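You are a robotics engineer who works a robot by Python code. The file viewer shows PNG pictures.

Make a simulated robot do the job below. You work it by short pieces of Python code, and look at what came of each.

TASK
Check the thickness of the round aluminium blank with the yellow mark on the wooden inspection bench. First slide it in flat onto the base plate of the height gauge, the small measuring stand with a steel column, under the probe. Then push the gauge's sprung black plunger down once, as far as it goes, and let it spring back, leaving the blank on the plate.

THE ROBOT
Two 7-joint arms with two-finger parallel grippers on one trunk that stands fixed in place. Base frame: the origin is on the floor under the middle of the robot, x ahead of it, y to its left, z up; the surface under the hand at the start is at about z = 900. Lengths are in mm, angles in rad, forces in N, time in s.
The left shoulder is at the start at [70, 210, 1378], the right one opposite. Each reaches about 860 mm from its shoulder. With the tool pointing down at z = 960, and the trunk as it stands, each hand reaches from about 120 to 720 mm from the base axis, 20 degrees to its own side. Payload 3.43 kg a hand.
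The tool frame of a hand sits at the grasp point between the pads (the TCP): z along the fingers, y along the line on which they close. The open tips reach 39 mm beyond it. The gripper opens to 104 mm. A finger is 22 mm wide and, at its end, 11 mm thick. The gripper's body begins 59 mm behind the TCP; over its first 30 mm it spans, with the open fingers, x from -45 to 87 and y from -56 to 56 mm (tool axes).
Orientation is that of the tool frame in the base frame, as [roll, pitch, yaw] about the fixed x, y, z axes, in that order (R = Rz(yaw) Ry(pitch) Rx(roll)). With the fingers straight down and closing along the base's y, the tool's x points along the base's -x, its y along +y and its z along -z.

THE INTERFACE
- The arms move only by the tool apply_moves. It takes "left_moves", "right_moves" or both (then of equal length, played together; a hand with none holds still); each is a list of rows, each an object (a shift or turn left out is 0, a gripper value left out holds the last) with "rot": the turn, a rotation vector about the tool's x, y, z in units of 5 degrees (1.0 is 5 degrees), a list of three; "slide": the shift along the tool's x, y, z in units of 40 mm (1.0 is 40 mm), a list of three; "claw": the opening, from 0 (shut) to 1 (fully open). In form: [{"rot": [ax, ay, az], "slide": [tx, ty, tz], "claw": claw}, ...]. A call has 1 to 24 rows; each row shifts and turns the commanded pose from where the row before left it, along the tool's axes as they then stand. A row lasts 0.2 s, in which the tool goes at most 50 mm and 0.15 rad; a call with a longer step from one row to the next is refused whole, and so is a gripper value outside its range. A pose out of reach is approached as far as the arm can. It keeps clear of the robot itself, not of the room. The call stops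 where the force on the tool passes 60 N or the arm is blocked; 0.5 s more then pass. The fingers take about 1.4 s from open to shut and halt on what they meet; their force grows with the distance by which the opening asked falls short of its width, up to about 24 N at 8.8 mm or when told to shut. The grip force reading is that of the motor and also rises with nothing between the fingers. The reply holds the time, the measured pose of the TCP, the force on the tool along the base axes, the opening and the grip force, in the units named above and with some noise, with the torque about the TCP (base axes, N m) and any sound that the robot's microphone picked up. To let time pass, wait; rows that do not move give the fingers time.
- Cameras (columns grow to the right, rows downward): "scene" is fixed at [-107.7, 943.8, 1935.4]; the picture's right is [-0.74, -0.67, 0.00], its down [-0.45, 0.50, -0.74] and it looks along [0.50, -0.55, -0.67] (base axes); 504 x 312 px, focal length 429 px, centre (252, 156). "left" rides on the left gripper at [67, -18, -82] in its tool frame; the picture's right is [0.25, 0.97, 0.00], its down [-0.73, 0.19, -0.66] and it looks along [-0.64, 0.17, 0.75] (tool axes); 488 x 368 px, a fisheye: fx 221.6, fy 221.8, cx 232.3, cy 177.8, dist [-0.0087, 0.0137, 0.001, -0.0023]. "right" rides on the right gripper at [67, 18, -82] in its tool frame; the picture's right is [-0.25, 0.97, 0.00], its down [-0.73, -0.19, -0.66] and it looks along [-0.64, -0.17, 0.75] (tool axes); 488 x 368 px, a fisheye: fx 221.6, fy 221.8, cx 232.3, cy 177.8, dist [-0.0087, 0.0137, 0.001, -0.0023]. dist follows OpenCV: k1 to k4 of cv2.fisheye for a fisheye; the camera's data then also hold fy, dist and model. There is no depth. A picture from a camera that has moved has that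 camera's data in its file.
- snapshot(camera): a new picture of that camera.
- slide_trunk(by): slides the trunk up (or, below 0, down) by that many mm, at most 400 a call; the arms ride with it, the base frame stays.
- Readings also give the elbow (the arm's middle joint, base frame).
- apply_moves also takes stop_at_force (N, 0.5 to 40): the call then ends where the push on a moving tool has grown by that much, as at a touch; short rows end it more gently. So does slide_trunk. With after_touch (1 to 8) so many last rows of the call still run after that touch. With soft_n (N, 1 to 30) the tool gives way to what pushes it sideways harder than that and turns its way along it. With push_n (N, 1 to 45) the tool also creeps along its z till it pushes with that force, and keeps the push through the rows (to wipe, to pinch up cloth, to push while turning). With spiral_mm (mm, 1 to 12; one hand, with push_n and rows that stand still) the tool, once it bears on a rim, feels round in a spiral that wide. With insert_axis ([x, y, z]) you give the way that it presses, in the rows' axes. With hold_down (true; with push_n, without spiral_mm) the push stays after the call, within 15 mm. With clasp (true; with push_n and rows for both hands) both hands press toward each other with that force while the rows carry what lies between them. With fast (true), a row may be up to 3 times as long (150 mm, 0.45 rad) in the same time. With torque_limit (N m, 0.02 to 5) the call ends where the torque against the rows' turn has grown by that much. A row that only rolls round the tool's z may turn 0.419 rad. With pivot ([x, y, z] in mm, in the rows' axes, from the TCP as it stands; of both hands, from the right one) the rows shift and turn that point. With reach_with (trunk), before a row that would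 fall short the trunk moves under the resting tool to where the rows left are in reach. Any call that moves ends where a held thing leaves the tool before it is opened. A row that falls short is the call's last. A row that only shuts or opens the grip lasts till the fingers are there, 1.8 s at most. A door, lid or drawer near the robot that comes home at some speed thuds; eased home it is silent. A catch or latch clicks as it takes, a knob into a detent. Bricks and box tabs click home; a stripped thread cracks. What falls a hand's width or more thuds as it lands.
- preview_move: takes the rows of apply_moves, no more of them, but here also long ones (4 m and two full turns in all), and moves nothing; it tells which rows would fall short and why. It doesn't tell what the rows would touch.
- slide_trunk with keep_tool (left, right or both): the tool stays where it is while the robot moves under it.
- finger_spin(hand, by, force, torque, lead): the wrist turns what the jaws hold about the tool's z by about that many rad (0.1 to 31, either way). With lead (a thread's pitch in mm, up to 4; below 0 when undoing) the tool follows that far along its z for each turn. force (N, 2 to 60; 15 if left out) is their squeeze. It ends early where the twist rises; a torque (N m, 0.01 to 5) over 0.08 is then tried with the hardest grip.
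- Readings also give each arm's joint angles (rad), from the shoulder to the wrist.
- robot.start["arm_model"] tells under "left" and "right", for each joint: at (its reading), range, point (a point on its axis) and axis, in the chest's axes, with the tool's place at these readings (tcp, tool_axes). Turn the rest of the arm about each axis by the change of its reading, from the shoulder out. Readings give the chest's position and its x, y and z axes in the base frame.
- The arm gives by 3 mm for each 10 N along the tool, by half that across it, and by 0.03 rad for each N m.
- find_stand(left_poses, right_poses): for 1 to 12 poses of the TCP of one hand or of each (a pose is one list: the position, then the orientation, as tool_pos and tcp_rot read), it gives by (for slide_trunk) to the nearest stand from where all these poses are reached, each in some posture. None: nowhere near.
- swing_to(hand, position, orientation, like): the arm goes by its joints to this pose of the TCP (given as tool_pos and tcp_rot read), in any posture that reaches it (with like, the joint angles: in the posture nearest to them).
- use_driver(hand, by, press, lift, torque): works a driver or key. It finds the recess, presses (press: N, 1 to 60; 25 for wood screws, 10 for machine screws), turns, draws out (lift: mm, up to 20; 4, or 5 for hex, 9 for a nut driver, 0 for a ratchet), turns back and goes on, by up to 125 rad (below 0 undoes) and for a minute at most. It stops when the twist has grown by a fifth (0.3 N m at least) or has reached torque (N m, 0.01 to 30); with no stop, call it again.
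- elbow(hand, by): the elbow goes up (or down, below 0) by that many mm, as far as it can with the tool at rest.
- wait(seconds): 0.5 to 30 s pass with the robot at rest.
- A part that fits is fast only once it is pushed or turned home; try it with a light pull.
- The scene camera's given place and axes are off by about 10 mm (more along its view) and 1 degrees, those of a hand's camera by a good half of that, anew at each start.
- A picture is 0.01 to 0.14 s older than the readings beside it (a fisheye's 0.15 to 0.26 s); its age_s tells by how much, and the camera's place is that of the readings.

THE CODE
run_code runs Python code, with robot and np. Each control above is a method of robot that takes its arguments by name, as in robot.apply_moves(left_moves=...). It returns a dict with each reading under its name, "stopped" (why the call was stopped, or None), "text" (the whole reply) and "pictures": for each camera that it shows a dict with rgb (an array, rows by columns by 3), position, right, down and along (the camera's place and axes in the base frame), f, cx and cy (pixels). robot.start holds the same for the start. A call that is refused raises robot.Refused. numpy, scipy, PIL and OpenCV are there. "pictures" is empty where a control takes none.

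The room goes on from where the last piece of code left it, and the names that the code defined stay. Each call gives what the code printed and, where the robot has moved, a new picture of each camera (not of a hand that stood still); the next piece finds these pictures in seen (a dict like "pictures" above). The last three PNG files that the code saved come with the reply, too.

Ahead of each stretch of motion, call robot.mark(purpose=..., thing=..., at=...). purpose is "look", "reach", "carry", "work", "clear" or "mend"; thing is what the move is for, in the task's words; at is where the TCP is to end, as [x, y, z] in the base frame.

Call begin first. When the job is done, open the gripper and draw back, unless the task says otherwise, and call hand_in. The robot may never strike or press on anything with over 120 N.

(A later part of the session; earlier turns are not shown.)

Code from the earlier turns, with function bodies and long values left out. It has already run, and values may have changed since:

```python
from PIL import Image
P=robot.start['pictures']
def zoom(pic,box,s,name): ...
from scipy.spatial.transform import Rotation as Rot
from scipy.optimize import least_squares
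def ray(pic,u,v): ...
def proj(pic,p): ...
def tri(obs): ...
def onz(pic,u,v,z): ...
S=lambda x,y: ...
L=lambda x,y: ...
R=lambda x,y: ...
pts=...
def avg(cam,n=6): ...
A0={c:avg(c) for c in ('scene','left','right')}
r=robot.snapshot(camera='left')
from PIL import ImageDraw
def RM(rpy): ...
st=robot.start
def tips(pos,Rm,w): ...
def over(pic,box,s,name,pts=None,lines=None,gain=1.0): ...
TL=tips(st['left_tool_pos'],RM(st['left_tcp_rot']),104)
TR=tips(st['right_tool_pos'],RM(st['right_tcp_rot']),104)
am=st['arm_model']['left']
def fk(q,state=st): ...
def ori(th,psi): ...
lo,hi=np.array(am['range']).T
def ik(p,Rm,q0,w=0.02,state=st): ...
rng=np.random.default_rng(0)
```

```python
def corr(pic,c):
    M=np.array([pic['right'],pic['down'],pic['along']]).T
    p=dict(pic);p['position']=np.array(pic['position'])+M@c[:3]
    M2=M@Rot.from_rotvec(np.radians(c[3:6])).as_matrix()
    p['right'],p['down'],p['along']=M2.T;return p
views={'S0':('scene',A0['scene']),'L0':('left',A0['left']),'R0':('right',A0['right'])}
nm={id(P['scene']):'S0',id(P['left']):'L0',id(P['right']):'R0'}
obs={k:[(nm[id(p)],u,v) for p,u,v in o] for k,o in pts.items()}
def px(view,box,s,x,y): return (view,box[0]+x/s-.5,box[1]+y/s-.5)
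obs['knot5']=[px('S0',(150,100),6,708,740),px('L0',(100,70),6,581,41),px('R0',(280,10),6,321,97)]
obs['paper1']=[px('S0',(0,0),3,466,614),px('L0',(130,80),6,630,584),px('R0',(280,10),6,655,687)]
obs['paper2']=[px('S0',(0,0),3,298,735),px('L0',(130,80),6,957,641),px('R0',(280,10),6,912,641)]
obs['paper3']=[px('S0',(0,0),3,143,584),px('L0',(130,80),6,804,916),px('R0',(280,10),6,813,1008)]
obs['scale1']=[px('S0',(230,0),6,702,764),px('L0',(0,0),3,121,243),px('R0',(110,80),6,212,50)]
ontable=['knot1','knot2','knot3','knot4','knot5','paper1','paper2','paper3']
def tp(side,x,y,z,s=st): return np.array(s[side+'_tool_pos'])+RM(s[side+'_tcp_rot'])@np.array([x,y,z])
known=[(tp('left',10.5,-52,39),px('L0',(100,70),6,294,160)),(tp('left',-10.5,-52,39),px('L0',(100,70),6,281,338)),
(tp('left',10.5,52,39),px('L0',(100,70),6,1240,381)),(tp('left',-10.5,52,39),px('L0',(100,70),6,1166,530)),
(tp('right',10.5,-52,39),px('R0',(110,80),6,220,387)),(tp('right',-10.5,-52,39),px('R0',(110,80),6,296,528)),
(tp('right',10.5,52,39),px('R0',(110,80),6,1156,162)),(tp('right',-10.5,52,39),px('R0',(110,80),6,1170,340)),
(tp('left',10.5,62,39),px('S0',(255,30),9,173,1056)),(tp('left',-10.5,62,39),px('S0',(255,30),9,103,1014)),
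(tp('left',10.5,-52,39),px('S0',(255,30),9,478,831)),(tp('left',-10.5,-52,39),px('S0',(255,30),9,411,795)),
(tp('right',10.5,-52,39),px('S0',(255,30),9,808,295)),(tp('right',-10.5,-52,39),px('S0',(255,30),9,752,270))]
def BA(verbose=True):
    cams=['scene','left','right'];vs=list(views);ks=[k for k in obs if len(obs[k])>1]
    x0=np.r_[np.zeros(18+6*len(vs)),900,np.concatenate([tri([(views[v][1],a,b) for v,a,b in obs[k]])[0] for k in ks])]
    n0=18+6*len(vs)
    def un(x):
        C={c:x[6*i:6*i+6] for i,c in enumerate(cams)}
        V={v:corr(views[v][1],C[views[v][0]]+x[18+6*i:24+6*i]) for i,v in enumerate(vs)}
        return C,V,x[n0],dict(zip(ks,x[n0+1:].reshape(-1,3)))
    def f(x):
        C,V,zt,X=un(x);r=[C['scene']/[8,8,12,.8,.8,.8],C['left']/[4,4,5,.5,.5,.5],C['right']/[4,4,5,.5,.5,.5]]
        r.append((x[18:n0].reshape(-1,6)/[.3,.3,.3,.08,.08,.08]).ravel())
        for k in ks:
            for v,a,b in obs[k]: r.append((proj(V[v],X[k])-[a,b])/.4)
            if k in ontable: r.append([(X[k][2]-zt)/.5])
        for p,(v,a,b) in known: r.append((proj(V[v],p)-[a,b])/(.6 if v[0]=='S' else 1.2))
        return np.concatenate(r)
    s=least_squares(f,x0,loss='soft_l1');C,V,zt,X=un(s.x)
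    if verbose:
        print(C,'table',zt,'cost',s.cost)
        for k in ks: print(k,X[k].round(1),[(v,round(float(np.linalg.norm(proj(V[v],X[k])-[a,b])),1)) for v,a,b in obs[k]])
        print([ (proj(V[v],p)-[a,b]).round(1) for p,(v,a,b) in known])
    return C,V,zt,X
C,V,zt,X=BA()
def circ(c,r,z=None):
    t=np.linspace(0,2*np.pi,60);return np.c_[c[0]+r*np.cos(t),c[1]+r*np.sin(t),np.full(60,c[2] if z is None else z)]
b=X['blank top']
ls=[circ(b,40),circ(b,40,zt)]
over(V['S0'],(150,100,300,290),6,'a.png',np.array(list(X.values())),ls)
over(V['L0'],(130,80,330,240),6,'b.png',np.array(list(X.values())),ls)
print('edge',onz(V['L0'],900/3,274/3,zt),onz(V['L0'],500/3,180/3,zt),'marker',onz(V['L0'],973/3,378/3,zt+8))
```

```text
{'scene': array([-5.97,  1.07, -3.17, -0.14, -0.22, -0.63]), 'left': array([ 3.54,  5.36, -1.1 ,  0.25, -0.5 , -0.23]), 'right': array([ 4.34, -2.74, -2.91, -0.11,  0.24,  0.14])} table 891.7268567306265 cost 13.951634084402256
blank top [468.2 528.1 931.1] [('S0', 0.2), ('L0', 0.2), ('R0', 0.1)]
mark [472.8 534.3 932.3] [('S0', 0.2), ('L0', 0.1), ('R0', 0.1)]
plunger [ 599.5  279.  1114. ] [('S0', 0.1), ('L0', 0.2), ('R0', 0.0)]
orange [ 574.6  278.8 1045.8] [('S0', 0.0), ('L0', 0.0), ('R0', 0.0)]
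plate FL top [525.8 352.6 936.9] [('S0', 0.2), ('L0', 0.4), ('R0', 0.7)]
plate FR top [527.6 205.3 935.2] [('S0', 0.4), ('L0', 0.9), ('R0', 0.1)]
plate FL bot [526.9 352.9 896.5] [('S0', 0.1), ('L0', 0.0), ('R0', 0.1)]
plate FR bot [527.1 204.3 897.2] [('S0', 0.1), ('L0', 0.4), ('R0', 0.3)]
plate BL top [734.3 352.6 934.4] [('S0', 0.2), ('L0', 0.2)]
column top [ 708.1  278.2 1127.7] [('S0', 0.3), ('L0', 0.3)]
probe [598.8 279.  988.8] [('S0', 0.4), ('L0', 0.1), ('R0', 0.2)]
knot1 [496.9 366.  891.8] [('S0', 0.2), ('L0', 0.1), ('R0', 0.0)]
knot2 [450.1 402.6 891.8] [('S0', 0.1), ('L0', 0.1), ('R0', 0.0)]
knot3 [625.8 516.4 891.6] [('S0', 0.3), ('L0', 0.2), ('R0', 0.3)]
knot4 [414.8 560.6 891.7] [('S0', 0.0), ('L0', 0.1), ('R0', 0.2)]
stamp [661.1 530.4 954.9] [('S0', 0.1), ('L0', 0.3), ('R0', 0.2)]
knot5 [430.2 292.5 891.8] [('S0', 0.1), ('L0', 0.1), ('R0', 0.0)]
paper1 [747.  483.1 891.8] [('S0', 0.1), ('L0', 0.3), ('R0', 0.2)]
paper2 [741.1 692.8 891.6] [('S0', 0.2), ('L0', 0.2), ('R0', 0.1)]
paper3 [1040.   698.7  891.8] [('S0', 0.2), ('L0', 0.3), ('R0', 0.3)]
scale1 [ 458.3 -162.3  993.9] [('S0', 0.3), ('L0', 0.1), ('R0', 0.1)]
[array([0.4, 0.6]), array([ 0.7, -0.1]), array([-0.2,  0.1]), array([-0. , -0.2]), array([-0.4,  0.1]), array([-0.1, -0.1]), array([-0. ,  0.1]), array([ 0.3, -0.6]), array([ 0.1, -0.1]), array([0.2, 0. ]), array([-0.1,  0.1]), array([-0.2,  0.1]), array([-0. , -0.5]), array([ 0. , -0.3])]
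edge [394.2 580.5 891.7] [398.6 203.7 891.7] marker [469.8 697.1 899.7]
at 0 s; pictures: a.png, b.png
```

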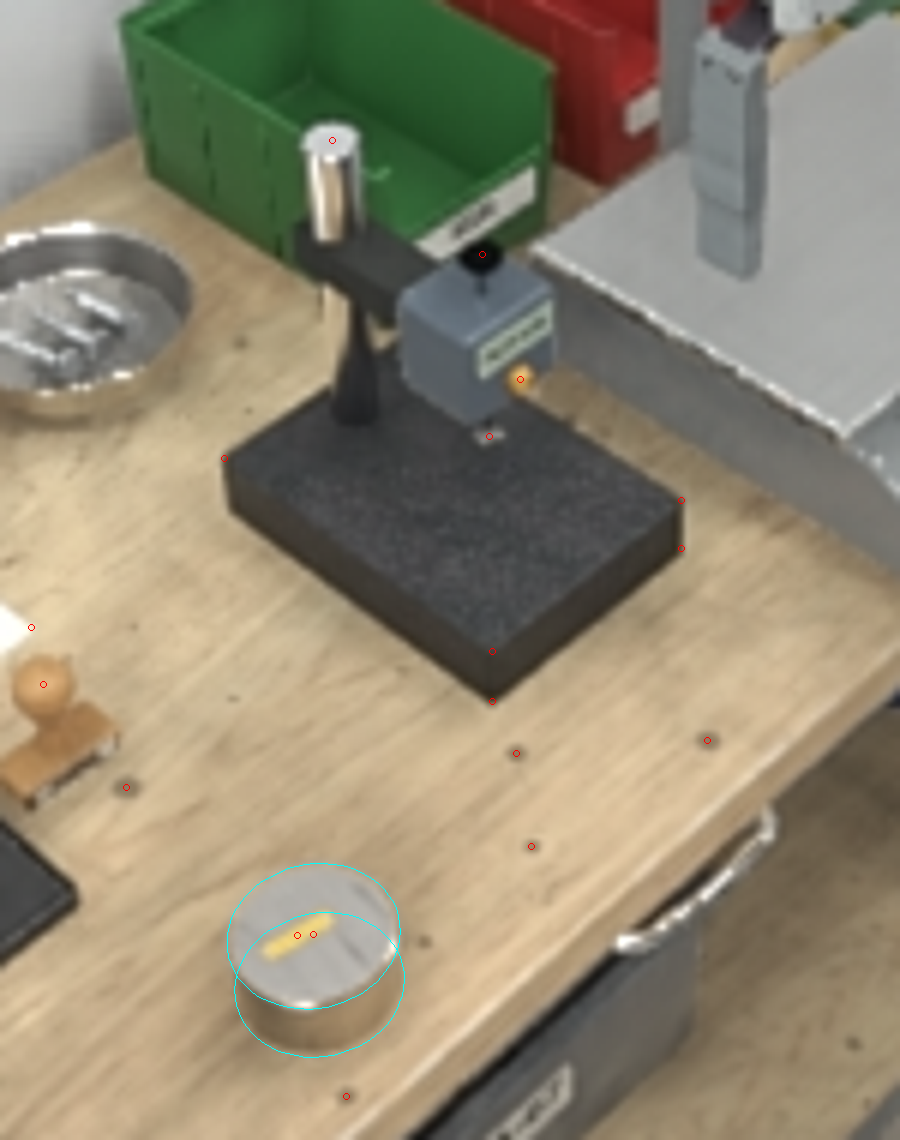

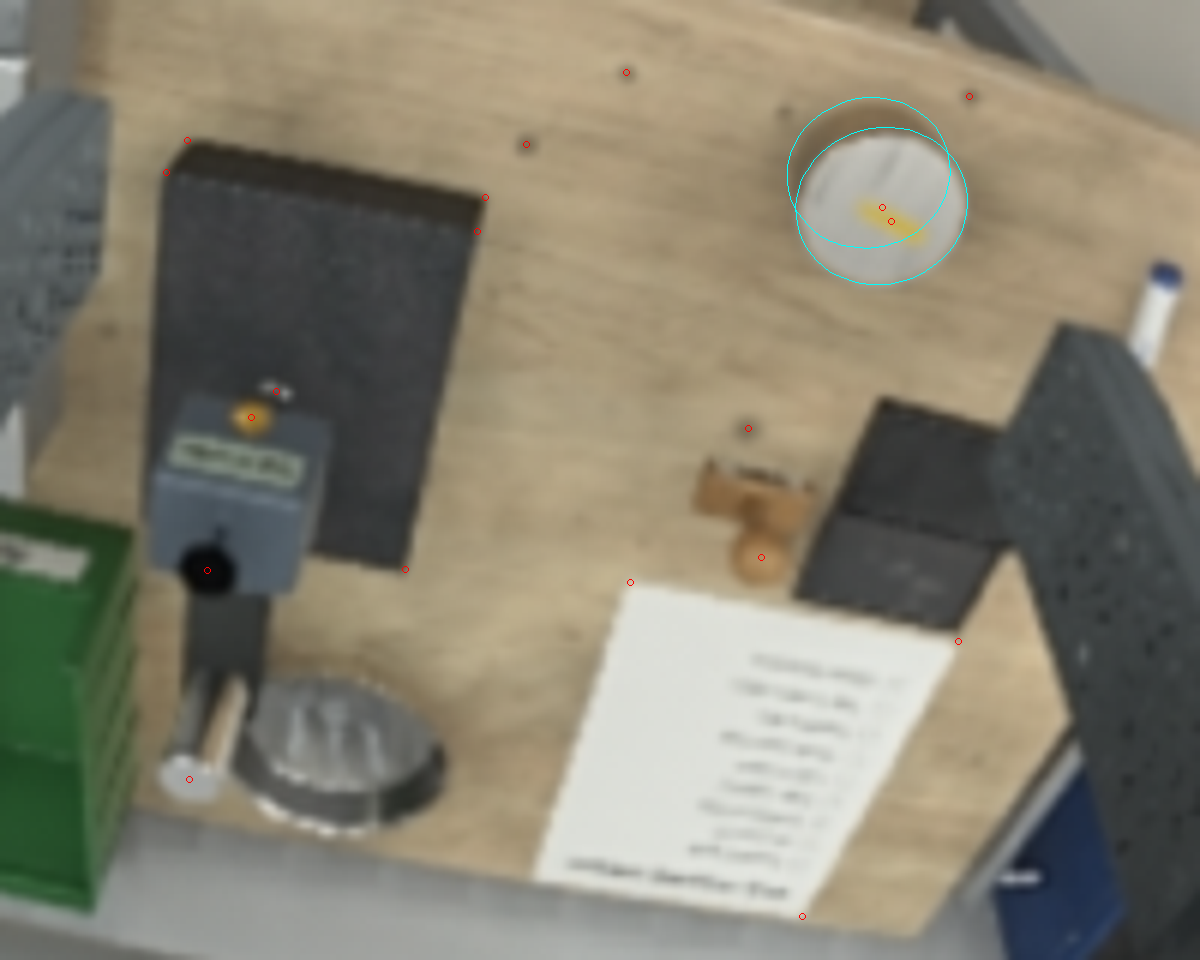

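```python
def ori(th,psi):   # fingers th degrees below level, heading psi, camera underneath
    th=np.radians(th);psi=np.radians(psi)
    z=np.array([np.cos(th)*np.cos(psi),np.cos(th)*np.sin(psi),-np.sin(th)]);x=-np.array([np.sin(th)*np.cos(psi),np.sin(th)*np.sin(psi),np.cos(th)])
    return np.array([x,np.cross(z,x),z]).T
def pose(s): return np.array(s['left_tool_pos'],float),RM(s['left_tcp_rot'])
def torows(p0,R0,path,claws=None):
    rows=[]
    for i,(p,Rm) in enumerate(path):
        row={'slide':(R0.T@(p-p0)/40).tolist(),'rot':(np.degrees(Rot.from_matrix(R0.T@Rm).as_rotvec())/5).tolist()}
        if claws is not None and claws[i] is not None: row['claw']=float(claws[i])
        rows.append(row);p0,R0=p,Rm
    return rows
def ease(n):
    t=np.arange(1,n+1)/n;return t*t*(3-2*t)
def curve(ctrl,R0,R1,n,rspan=(0,1)):
    from math import comb
    ctrl=np.array(ctrl,float);m=len(ctrl)-1;t=np.linspace(0,1,400)
    B=sum(comb(m,k)*(t**k*(1-t)**(m-k))[:,None]*ctrl[k] for k in range(m+1))
    s=np.r_[0,np.cumsum(np.linalg.norm(np.diff(B,axis=0),axis=1))];s/=s[-1]
    rv=Rot.from_matrix(R0.T@R1).as_rotvec()
    return [(np.array([np.interp(e,s,B[:,j]) for j in range(3)]),R0@Rot.from_rotvec(rv*np.clip((e-rspan[0])/(rspan[1]-rspan[0]),0,1)).as_matrix()) for e in ease(n)]
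p0,R0=pose(st)
Rg=ori(36,10);OFF=25
G=np.array([468,528,917.]);pg=G-OFF*Rg[:,2]
pre=pg-ori(50,10)[:,2]*110
path=curve([p0,pre],R0,Rg,20)
rows=torows(p0,R0,path)
print(pre,max(np.linalg.norm(r['slide'])*40 for r in rows))
Rp=ori(36,0)
more=[(pg,Rg),(pg+[0,0,60],Rg),(np.array([490,279,990.]),Rp),(np.array([579,279,973.]),Rp),(np.array([480,279,1000.]),Rp),(np.array([500,279,1180.]),ori(60,0)),(np.array([599,279,1180.]),ori(90,0)),(np.array([599,279,1130.]),ori(90,0))]
print(robot.preview_move(left_moves=rows)['text'])
print(robot.preview_move(left_moves=torows(p0,R0,[path[-1]]+more))['text'])
q=np.array(st['left_joint angles'])
for p,Rm in path[1::2]+more:
    q,e=ik(p,Rm,q);print(q,round(e,3),fk(q)[2][3])
```

```text
[ 378.45  512.21 1015.96] 30.897585177509853
every row is in reach
every row is in reach
[ 0.05  2.37  0.36  2.13 -1.34  0.85  2.39] 0.0 [  84.39  447.56 1641.82]
[ 0.08  2.28  0.34  2.22 -1.31  0.72  2.46] 0.0 [  79.28  472.9  1616.72]
[ 0.13  2.13  0.26  2.32 -1.3   0.5   2.52] 0.0 [  73.75  505.77 1574.57]
[ 0.25  1.93  0.11  2.41 -1.34  0.23  2.52] 0.0 [  68.23  540.28 1508.35]
[ 0.1   2.31 -0.55  2.41 -0.45 -0.12  2.35] 0.033 [  74.53  482.21 1606.15]
[ 0.15  2.1  -0.79  2.39 -0.29 -0.4   2.12] 0.0 [  67.93  526.5  1538.99]
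[ 0.17  1.93 -1.06  2.3   0.07 -0.52  1.81] 0.0 [  67.73  550.23 1479.55]
[ 0.13  1.79 -1.21  2.18  0.4  -0.52  1.59] 0.0 [  74.49  561.68 1426.81]
[ 0.1   1.68 -1.27  2.07  0.58 -0.49  1.49] 0.0 [  78.35  564.87 1387.86]
[ 0.09  1.64 -1.29  2.02  0.63 -0.47  1.46] 0.0 [  79.32  564.97 1373.16]
[ 0.24  1.34 -1.23  1.64  0.41 -0.38  1.49] 0.0 [ 105.44  548.2  1275.  ]
[ 0.27  1.49 -1.2   1.82  0.33 -0.44  1.54] 0.0 [  96.    560.38 1325.79]
[ 0.42  1.06 -1.23  2.1   0.38 -0.94  1.09] 0.0 [ 160.14  504.47 1200.2 ]
[ 0.56  0.92 -1.14  1.8   0.04 -0.83  1.28] 0.0 [ 208.36  473.55 1183.12]
[ 0.36  1.07 -1.18  2.15  0.4  -0.96  1.05] 0.001 [ 150.24  507.71 1200.9 ]
[ 0.74  0.88 -1.09  2.41  1.37 -1.91 -0.13] 0.517 [ 246.69  465.1  1203.85]
[ 0.78  0.09  0.09  1.49  0.   -1.91 -0.13] 1.053 [ 339.55  244.65 1146.8 ]
[ 0.73  0.09  0.1   1.44 -0.   -1.91 -0.13] 0.811 [ 329.02  243.09 1134.84]
at 0 s; pictures: scene
```

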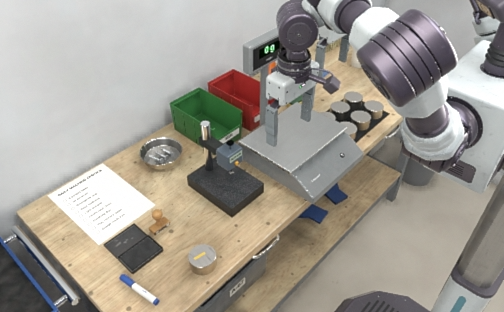

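```python
path=curve([p0,[385,480,1240],pre],R0,Rg,18,(0.05,1))
rows=torows(p0,R0,path)
t=robot.preview_move(left_moves=rows)['text'];print(t)
assert 'every row' in t
robot.mark(purpose='reach',thing='round aluminium blank with the yellow mark',at=pre.tolist())
s1=robot.apply_moves(left_moves=rows);print(s1['text'])
cmd=path[-1]
A1={c:avg(c) for c in ('scene','left')}
over(corr(A1['left'],C['left']),(0,0,488,368),3,'a.png',np.array(list(X.values())),[circ(b,38)])
```

```text
every row is in reach
time_s: 4.8
left_tool_pos: [376.5, 510.5, 1018.0]
left_tcp_rot: [-3.136, 0.94, -2.967]
left_wrist_force: [0.0, -0.3, 0.7]
left_wrist_torque: [0.03, -0.01, 0.0]
left_gripper_width: 104.0
left_grip_force: 0.1
left_joint angles: [0.531, 1.644, -1.703, 2.051, 0.611, -0.476, 1.431]
left_elbow: [69.9, 567.0, 1372.9]
right_tool_pos: [445.1, 29.2, 1360.1]
right_tcp_rot: [-3.14, -0.002, -3.141]
right_wrist_force: [0.2, 0.4, 0.4]
right_wrist_torque: [0.02, 0.0, 0.0]
right_gripper_width: 103.8
right_grip_force: 0.0
right_joint angles: [2.536, -0.016, -2.091, 1.648, -0.939, 0.922, -3.005]
right_elbow: [285.9, -179.0, 1658.6]
left joints allow a turn about the tool's z of: [4.363, -1.571]
trunk travel left (down, up): [-873.0, 67.0]
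chest position: [2.6, 2.2, 1378.3]
chest axes: [[1.0, 0.0, -0.0025], [0.0, 1.0, -0.0025], [0.0025, 0.0025, 1.0]]
at 5 s; pictures: scene, left, a.png
```

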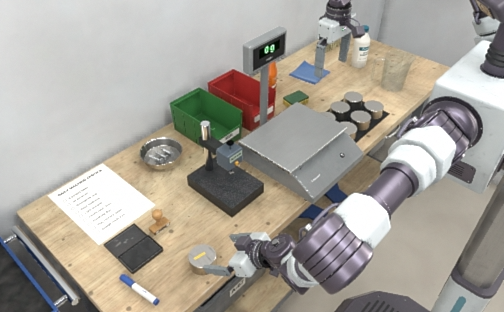

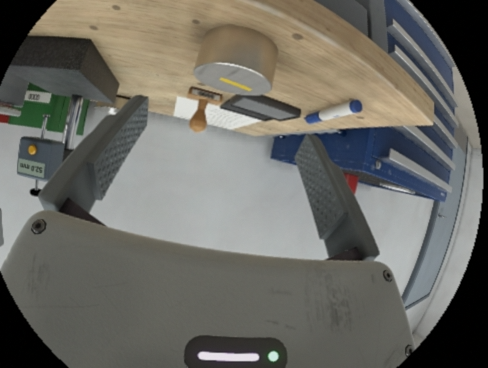

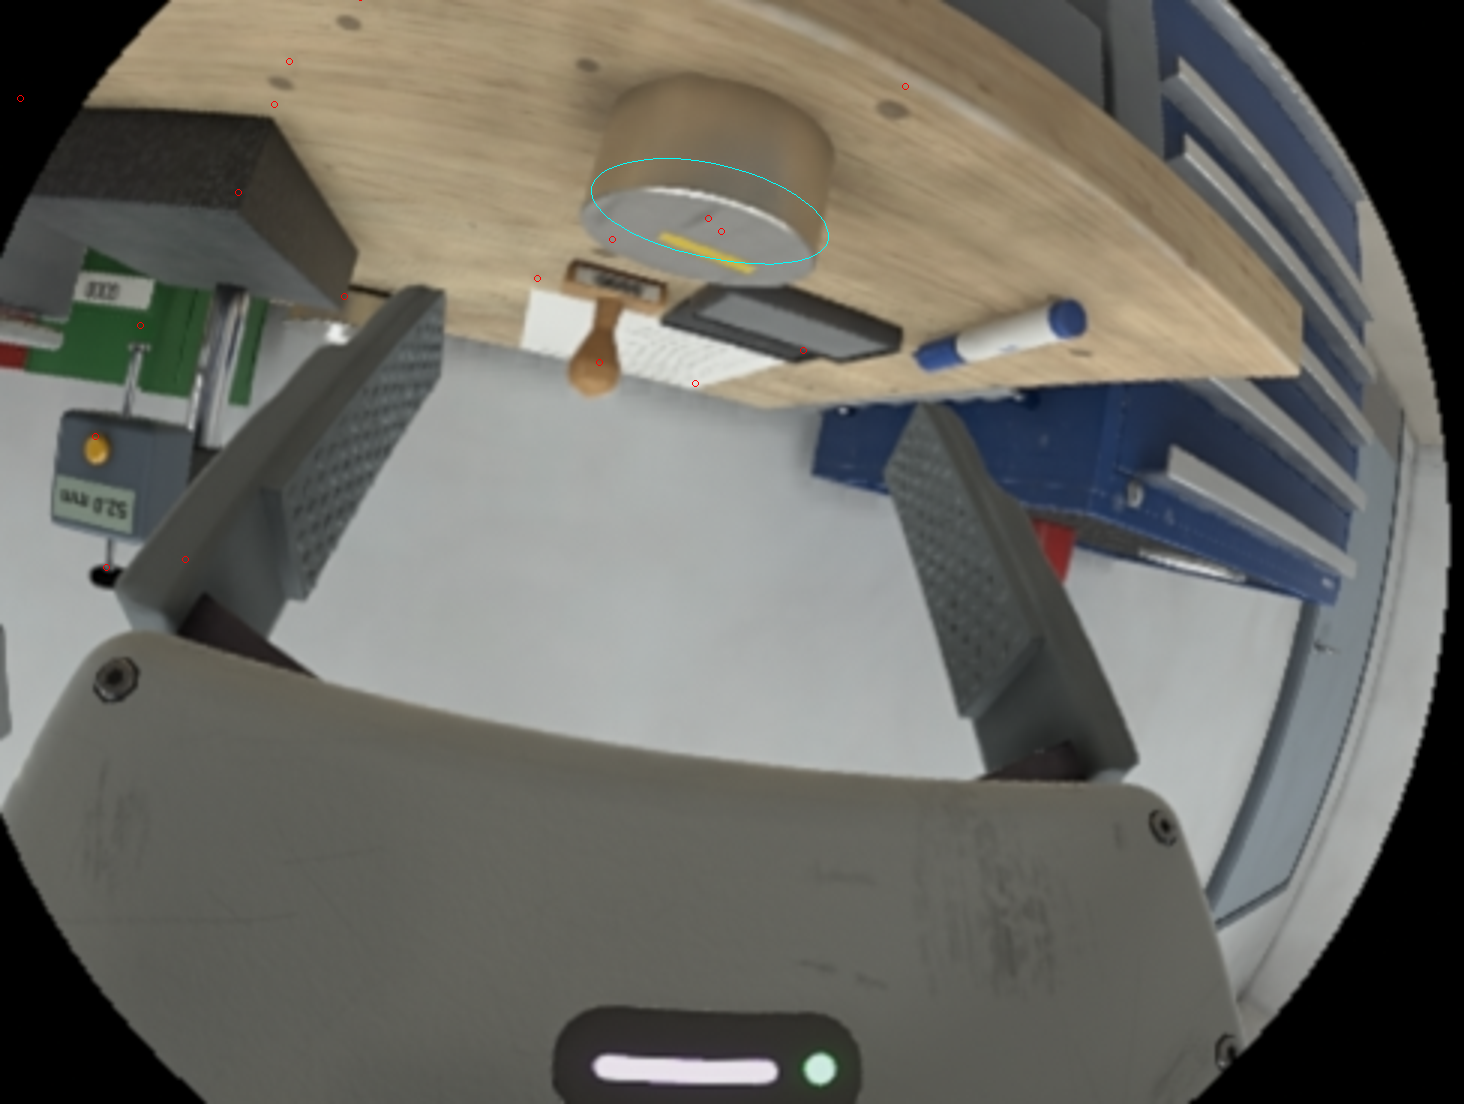

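```python
views['L1']=('left',A1['left'])
for k,(x,y) in {'mark':(706,252),'plunger':(108,577),'orange':(96,449),'plate FL top':(238,208),'plate FL bot':(273,117),'probe':(139,347),'knot1':(280,83),'knot2':(348,22),'knot3':(604,251),'knot4':(892,109),'stamp':(594,374),'paper1':(531,290)}.items():
    obs[k].append(px('L1',(0,0),3,x,y))
obs['knot6']=[px('L1',(0,0),3,588,65),px('L0',(100,70),6,964,173),px('S0',(150,100),6,424,941)];ontable.append('knot6')
C,V,zt,X=BA()
b=X['blank top'];ls=[circ(b,38),circ(b,38,zt)]
over(V['L1'],(170,0,320,110),8,'a.png',np.array(list(X.values())),ls)
over(V['L1'],(0,20,130,210),6,'b.png',np.array(list(X.values())),gain=1.3)
over(corr(A1['scene'],C['scene']),(170,210,320,300),8,'c.png',tips(*pose(s1),104),ls)
```

```text
{'scene': array([-6.26,  5.52,  5.63,  0.2 , -0.17, -0.4 ]), 'left': array([ 4.04,  5.01, -2.7 ,  0.06, -0.71, -0.11]), 'right': array([ 4.  , -2.48, -3.32, -0.05,  0.34,  0.44])} table 899.9457960529171 cost 27.06263446886975
blank top [468.5 526.  938.1] [('S0', 0.2), ('L0', 0.1), ('R0', 0.1)]
mark [473.2 531.  940. ] [('S0', 0.5), ('L0', 0.3), ('R0', 0.2), ('L1', 0.2)]
plunger [ 598.2  277.9 1118.3] [('S0', 0.1), ('L0', 0.2), ('R0', 0.1), ('L1', 0.1)]
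orange [ 573.6  278.2 1050.7] [('S0', 0.1), ('L0', 0.1), ('R0', 0.0), ('L1', 0.1)]
plate FL top [526.5 352.2 942. ] [('S0', 0.5), ('L0', 0.7), ('R0', 0.4), ('L1', 0.2)]
plate FR top [526.6 205.5 941.7] [('S0', 0.3), ('L0', 0.8), ('R0', 0.2)]
plate FL bot [527.4 352.5 900.6] [('S0', 0.7), ('L0', 0.2), ('R0', 0.4), ('L1', 0.2)]
plate FR bot [526.2 204.6 904.4] [('S0', 0.2), ('L0', 0.3), ('R0', 0.4)]
plate BL top [731.7 351.  942.4] [('S0', 0.2), ('L0', 0.2)]
column top [ 705.4  277.2 1133. ] [('S0', 0.3), ('L0', 0.2)]
probe [595.9 279.6 998.4] [('S0', 0.2), ('L0', 0.4), ('R0', 1.3), ('L1', 0.5)]
knot1 [496.5 365.1 900. ] [('S0', 0.2), ('L0', 0.2), ('R0', 0.1), ('L1', 0.1)]
knot2 [450.2 401.6 899.9] [('S0', 0.1), ('L0', 0.1), ('R0', 0.2), ('L1', 0.0)]
knot3 [624.5 513.1 899.7] [('S0', 0.5), ('L0', 0.2), ('R0', 0.2), ('L1', 0.3)]
knot4 [415.7 558.3 899.9] [('S0', 0.1), ('L0', 0.1), ('R0', 0.2), ('L1', 0.1)]
stamp [659.5 527.5 962.5] [('S0', 0.1), ('L0', 0.4), ('R0', 0.2), ('L1', 0.1)]
knot5 [430.1 292.5 899.9] [('S0', 0.2), ('L0', 0.2), ('R0', 0.2)]
paper1 [744.8 479.8 900.3] [('S0', 0.1), ('L0', 0.3), ('R0', 0.3), ('L1', 0.5)]
paper2 [739.5 687.9 899.9] [('S0', 0.2), ('L0', 0.1), ('R0', 0.1)]
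paper3 [1036.5  692.6  900.1] [('S0', 0.4), ('L0', 0.4), ('R0', 0.5)]
scale1 [ 455.9 -156.7 1001.6] [('S0', 0.4), ('L0', 0.3), ('R0', 0.0)]
knot6 [449.3 476.9 899.9] [('L1', 0.1), ('L0', 0.2), ('S0', 0.1)]
[array([1. , 1.1]), array([1.4, 0. ]), array([-0.8, -0.2]), array([-0.4, -0.8]), array([-0.3,  0.5]), array([0.1, 0.2]), array([-0.5, -0.2]), array([-0. , -1.1]), array([0. , 0.1]), array([0.1, 0.2]), array([0. , 0.1]), array([-0.2,  0.2]), array([-0.2, -0.5]), array([-0.2, -0.2])]
at 5 s; pictures: a.png, b.png, c.png
```

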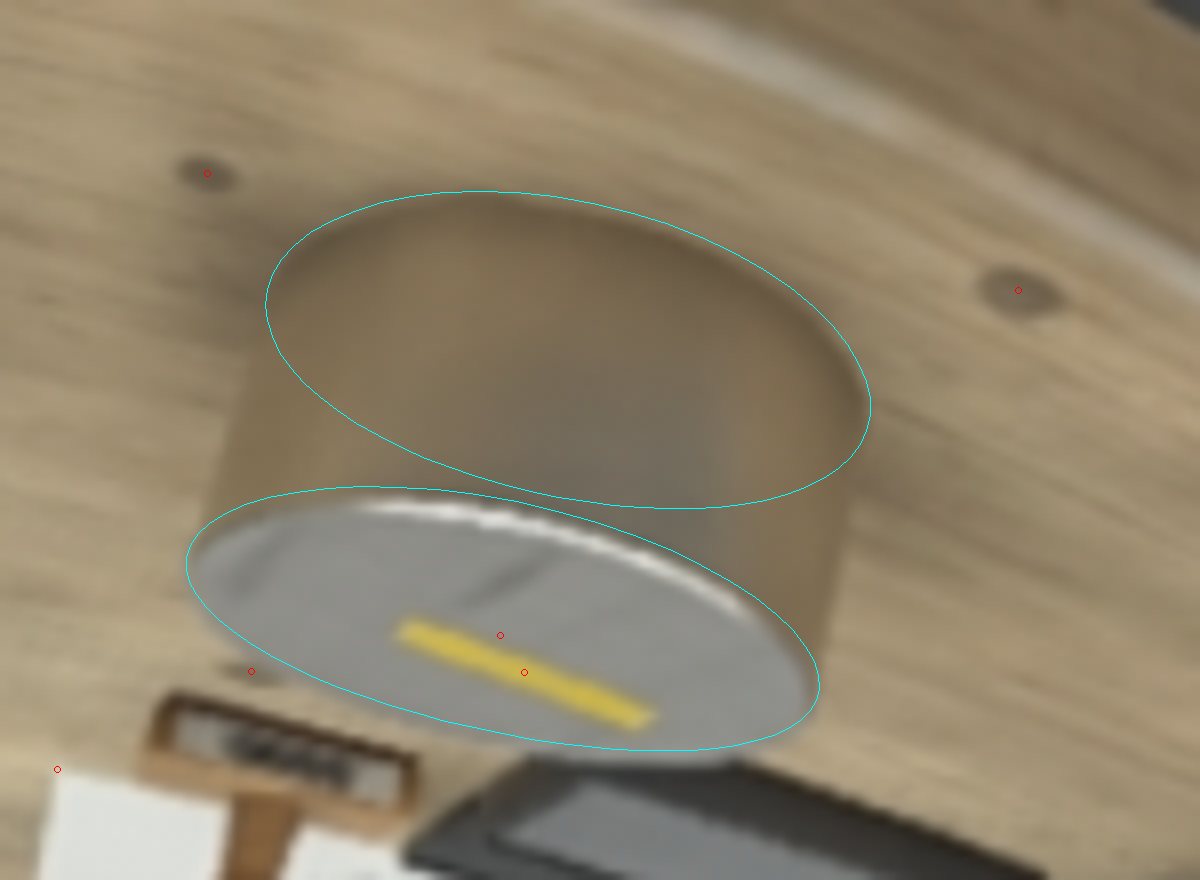

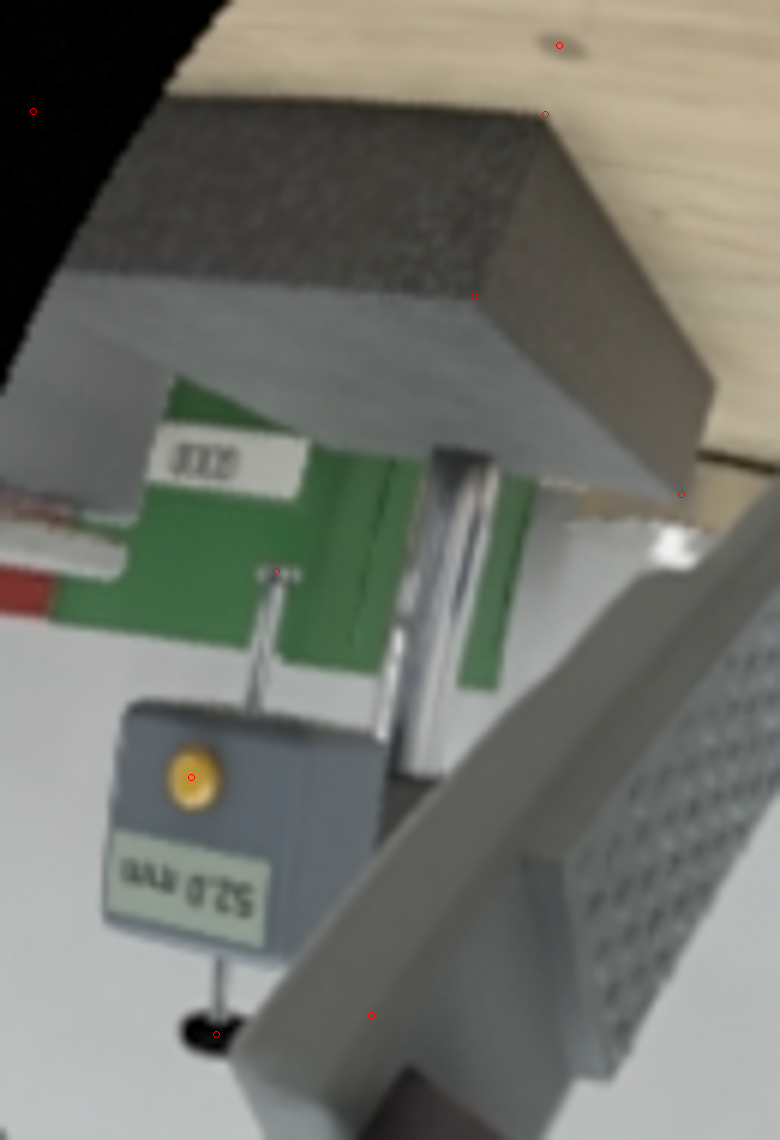

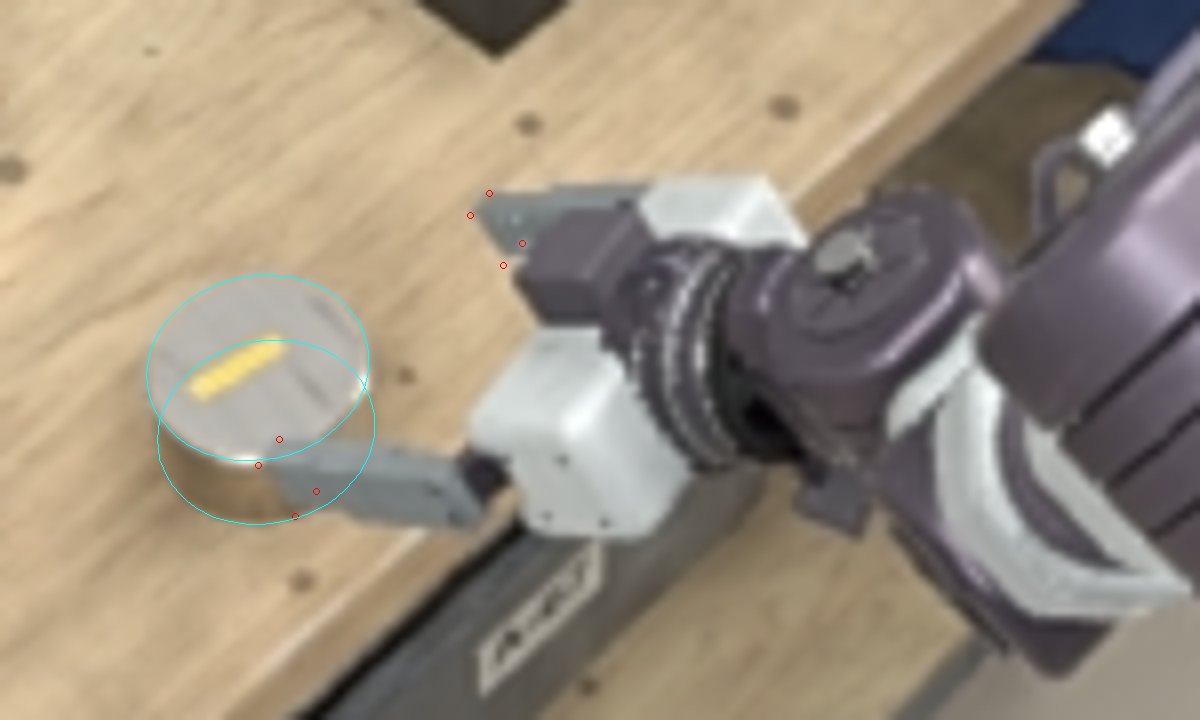

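```python
TH=32;Rg=ori(TH,8);OFF=24
G=np.array([469.5,526,923.5]);pg=G-OFF*Rg[:,2]
p0,R0=pose(s1)
path=curve([p0,pg],R0,Rg,9)
robot.mark(purpose='reach',thing='round aluminium blank with the yellow mark',at=pg.tolist())
s2=robot.apply_moves(left_moves=torows(p0,R0,path))
def show(s): print('\n'.join(l for l in s['text'].split('\n') if not l.startswith(('right','chest axes','trunk'))),'| stopped:',s['stopped'])
print(pg);show(s2)
A2={c:avg(c) for c in ('scene','left')}
b=np.array([469.5,526,940]);ls=[circ(b,37.5),circ(b,37.5,zt)]
over(corr(A2['left'],C['left']),(60,0,400,260),4,'a.png',tips(*pose(s2),104),ls)
over(corr(A2['scene'],C['scene']),(170,220,290,305),10,'c.png',tips(*pose(s2),104),ls)
```

```text
[449.34 523.17 936.22]
time_s: 7.0
left_tool_pos: [450.2, 523.4, 936.6]
left_tcp_rot: [3.134, 1.012, -3.001]
left_wrist_force: [0.1, -0.7, -0.2]
left_wrist_torque: [0.04, 0.0, 0.02]
left_gripper_width: 104.0
left_grip_force: 0.0
left_joint angles: [0.527, 1.346, -1.662, 1.635, 0.611, -0.377, 1.496]
left_elbow: [122.0, 547.4, 1285.4]
left joints allow a turn about the tool's z of: [4.538, -1.571]
chest position: [3.0, 2.2, 1378.3] | stopped: None
at 7 s; pictures: scene, left, a.png, c.png
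```

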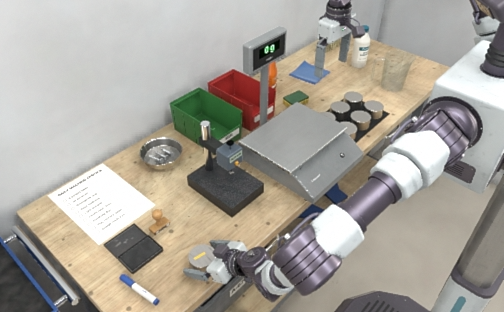

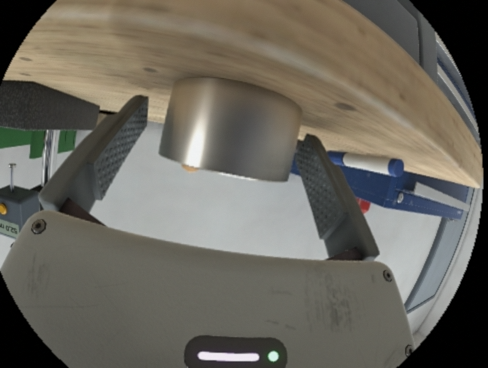

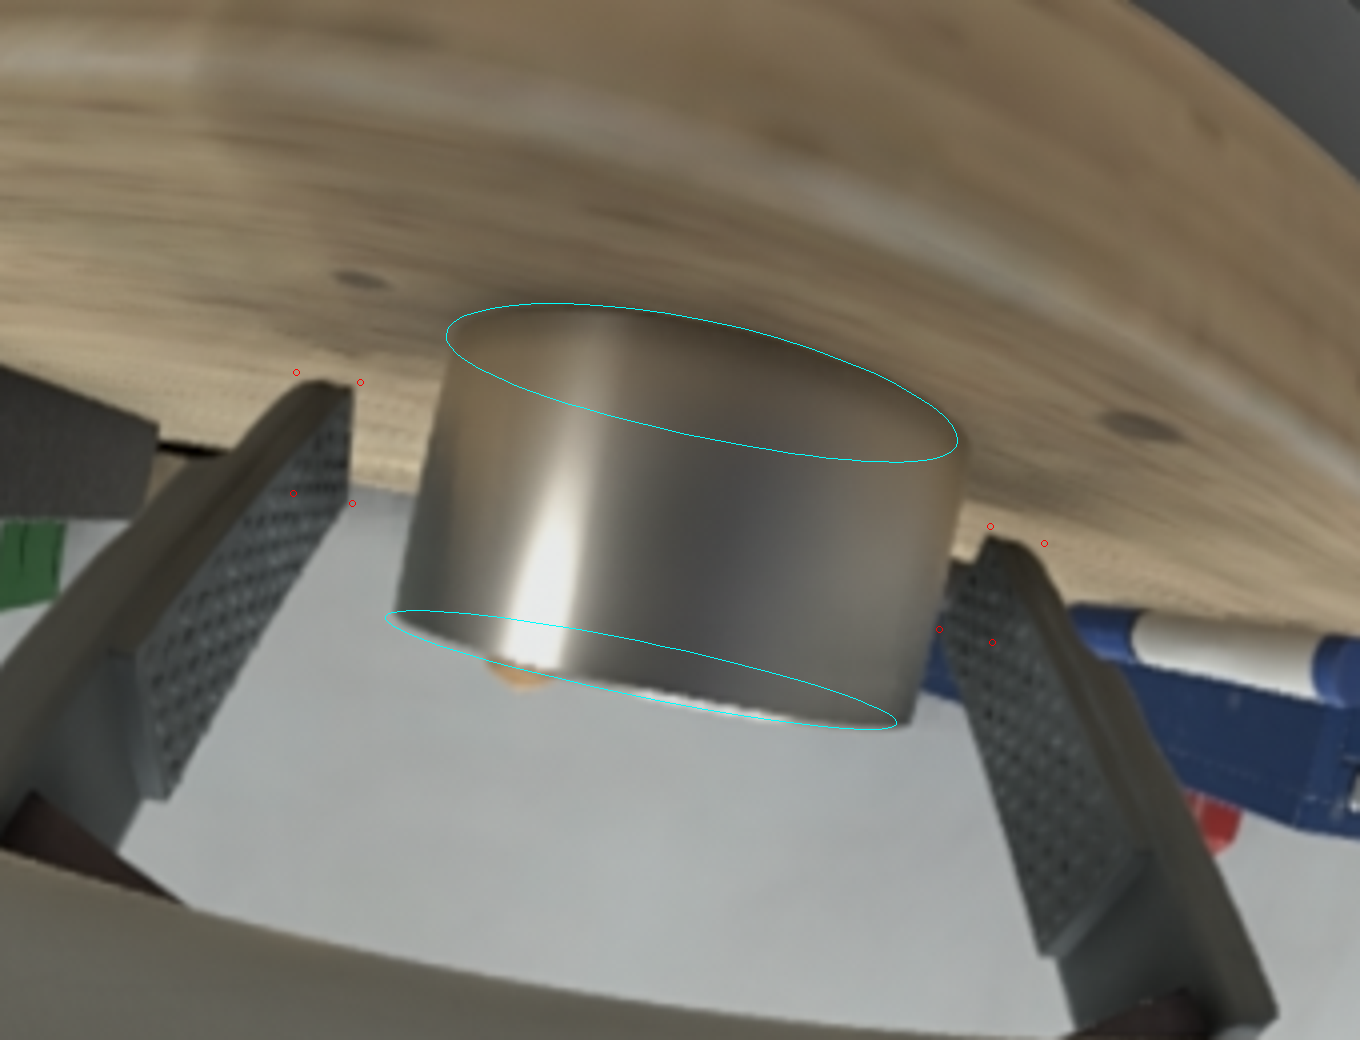

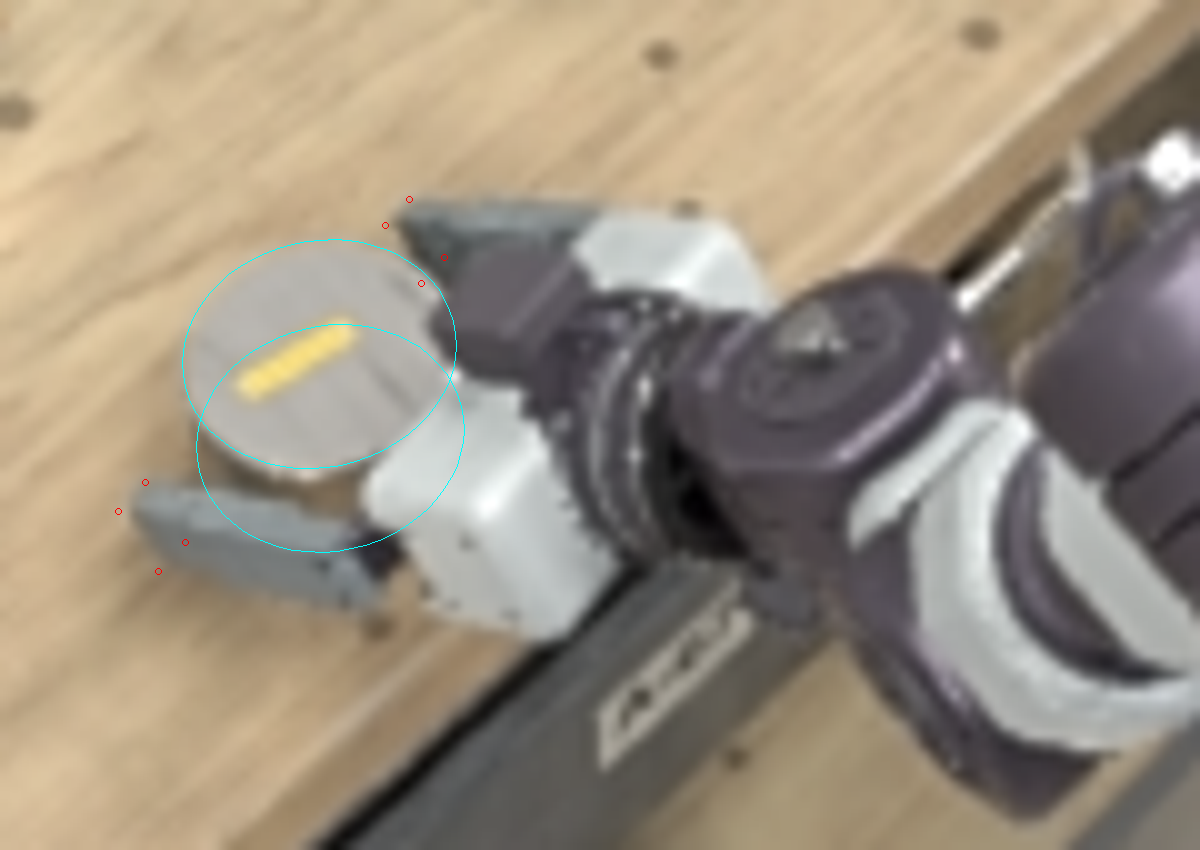

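```python
s3=robot.apply_moves(left_moves=[{'claw':0.0}]);show(s3)
A3={c:avg(c,4) for c in ('left',)}
over(corr(A3['left'],C['left']),(60,0,400,260),4,'a.png',tips(*pose(s3),s3['left_gripper_width']),ls)
```

```text
time_s: 8.3
left_tool_pos: [451.2, 524.2, 936.8]
left_tcp_rot: [3.13, 1.014, -3.005]
left_wrist_force: [0.3, 1.3, 1.0]
left_mean force: [0.46, 0.33, 0.08]
left_wrist_torque: [0.02, -0.11, -0.01]
left_gripper_width: 76.2
left_grip_force: 23.6
left_joint angles: [0.525, 1.344, -1.662, 1.632, 0.614, -0.377, 1.494]
left_elbow: [122.0, 547.4, 1285.4]
left joints allow a turn about the tool's z of: [4.538, -1.571]
chest position: [3.1, 2.3, 1378.3] | stopped: None
at 8 s; pictures: scene, left, a.png
```

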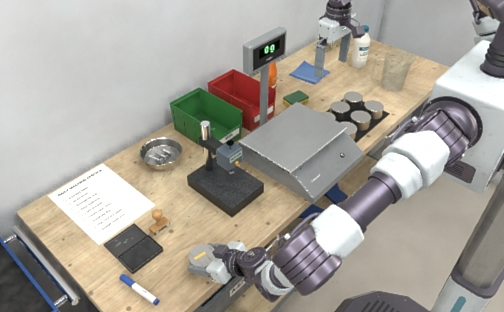

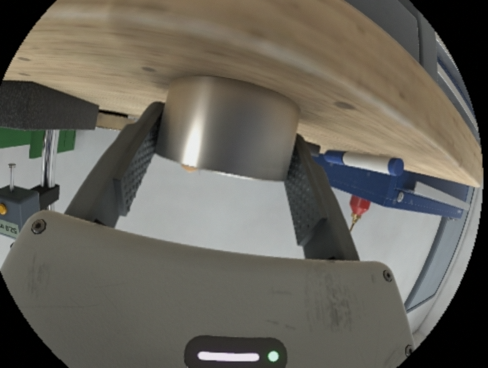

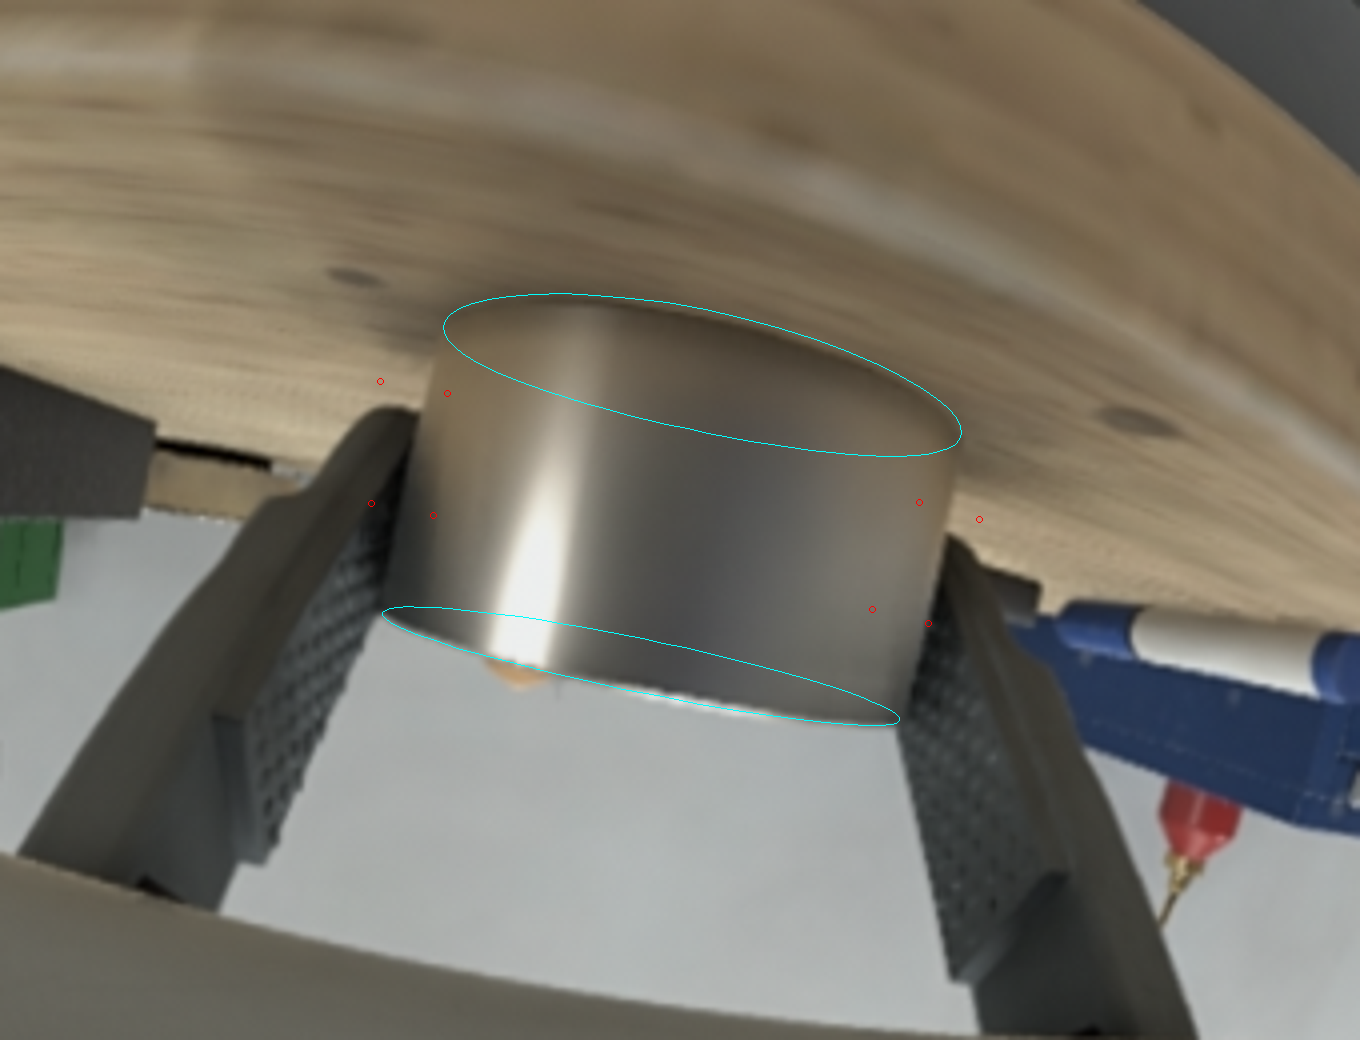

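```python
def intool(pic,s,u,v,axis,val):
    p,Rm=pose(s);o,d=ray(corr(pic,C['left']),u,v);o=Rm.T@(o-p);d=Rm.T@d
    return (o+d*(val-o[axis])/d[axis]).round(1)
for pic,s,pp in ((A2['left'],s2,[(133,653),(168,799),(352,388),(1140,855),(1062,957),(990,537)]),(A3['left'],s3,[(238,716),(264,863),(415,412),(1062,873),(975,982),(945,535)])):
    w=s['left_gripper_width']/2
    for x,y in pp:
        u,v=60+x/4-.5,y/4-.5
        print(intool(pic,s,u,v,1,-w if x<600 else w),intool(pic,s,u,v,0,-11 if y in(799,957,863,982) else 11))
    print()
p,Rm=pose(s3)
print([Rm.T@(np.array([469.5,526.5,z])-p) for z in (910,920,930,940)])
A3['scene']=avg('scene')
over(corr(A3['scene'],C['scene']),(175,235,255,295),14,'c.png',tips(*pose(s3),76),ls)
```

```text
[ 11.4 -52.  -30.8] [ 11.  -52.3 -30.4]
[ -9.4 -52.  -30.3] [-11.  -52.9 -29.1]
[ 11.5 -52.   35. ] [ 11.  -52.4  36.2]
[ 10.3  52.  -31.1] [ 11.   51.2 -31.8]
[ -7.3  52.  -32.6] [-11.   55.2 -29.8]
[ 9.9 52.  37.3] [11.  50.7 34.8]

[ 12.4 -38.1 -37.2] [ 11.  -38.8 -35.9]
[ -8.3 -38.1 -36.6] [-11.  -39.1 -34.7]
[ 15.9 -38.1  19.2] [ 11.  -40.8  30. ]
[ 11.   38.1 -36.6] [ 11.   38.1 -36.6]
[ -7.8  38.1 -37.2] [-11.   40.3 -35. ]
[13.2 38.1 24.5] [11.  40.3 29.3]

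[array([13.01, -0.56, 29.82]), array([ 4.52, -0.5 , 24.53]), array([-3.97, -0.44, 19.25]), array([-12.46,  -0.38,  13.96])]
at 8 s; pictures: c.png
```

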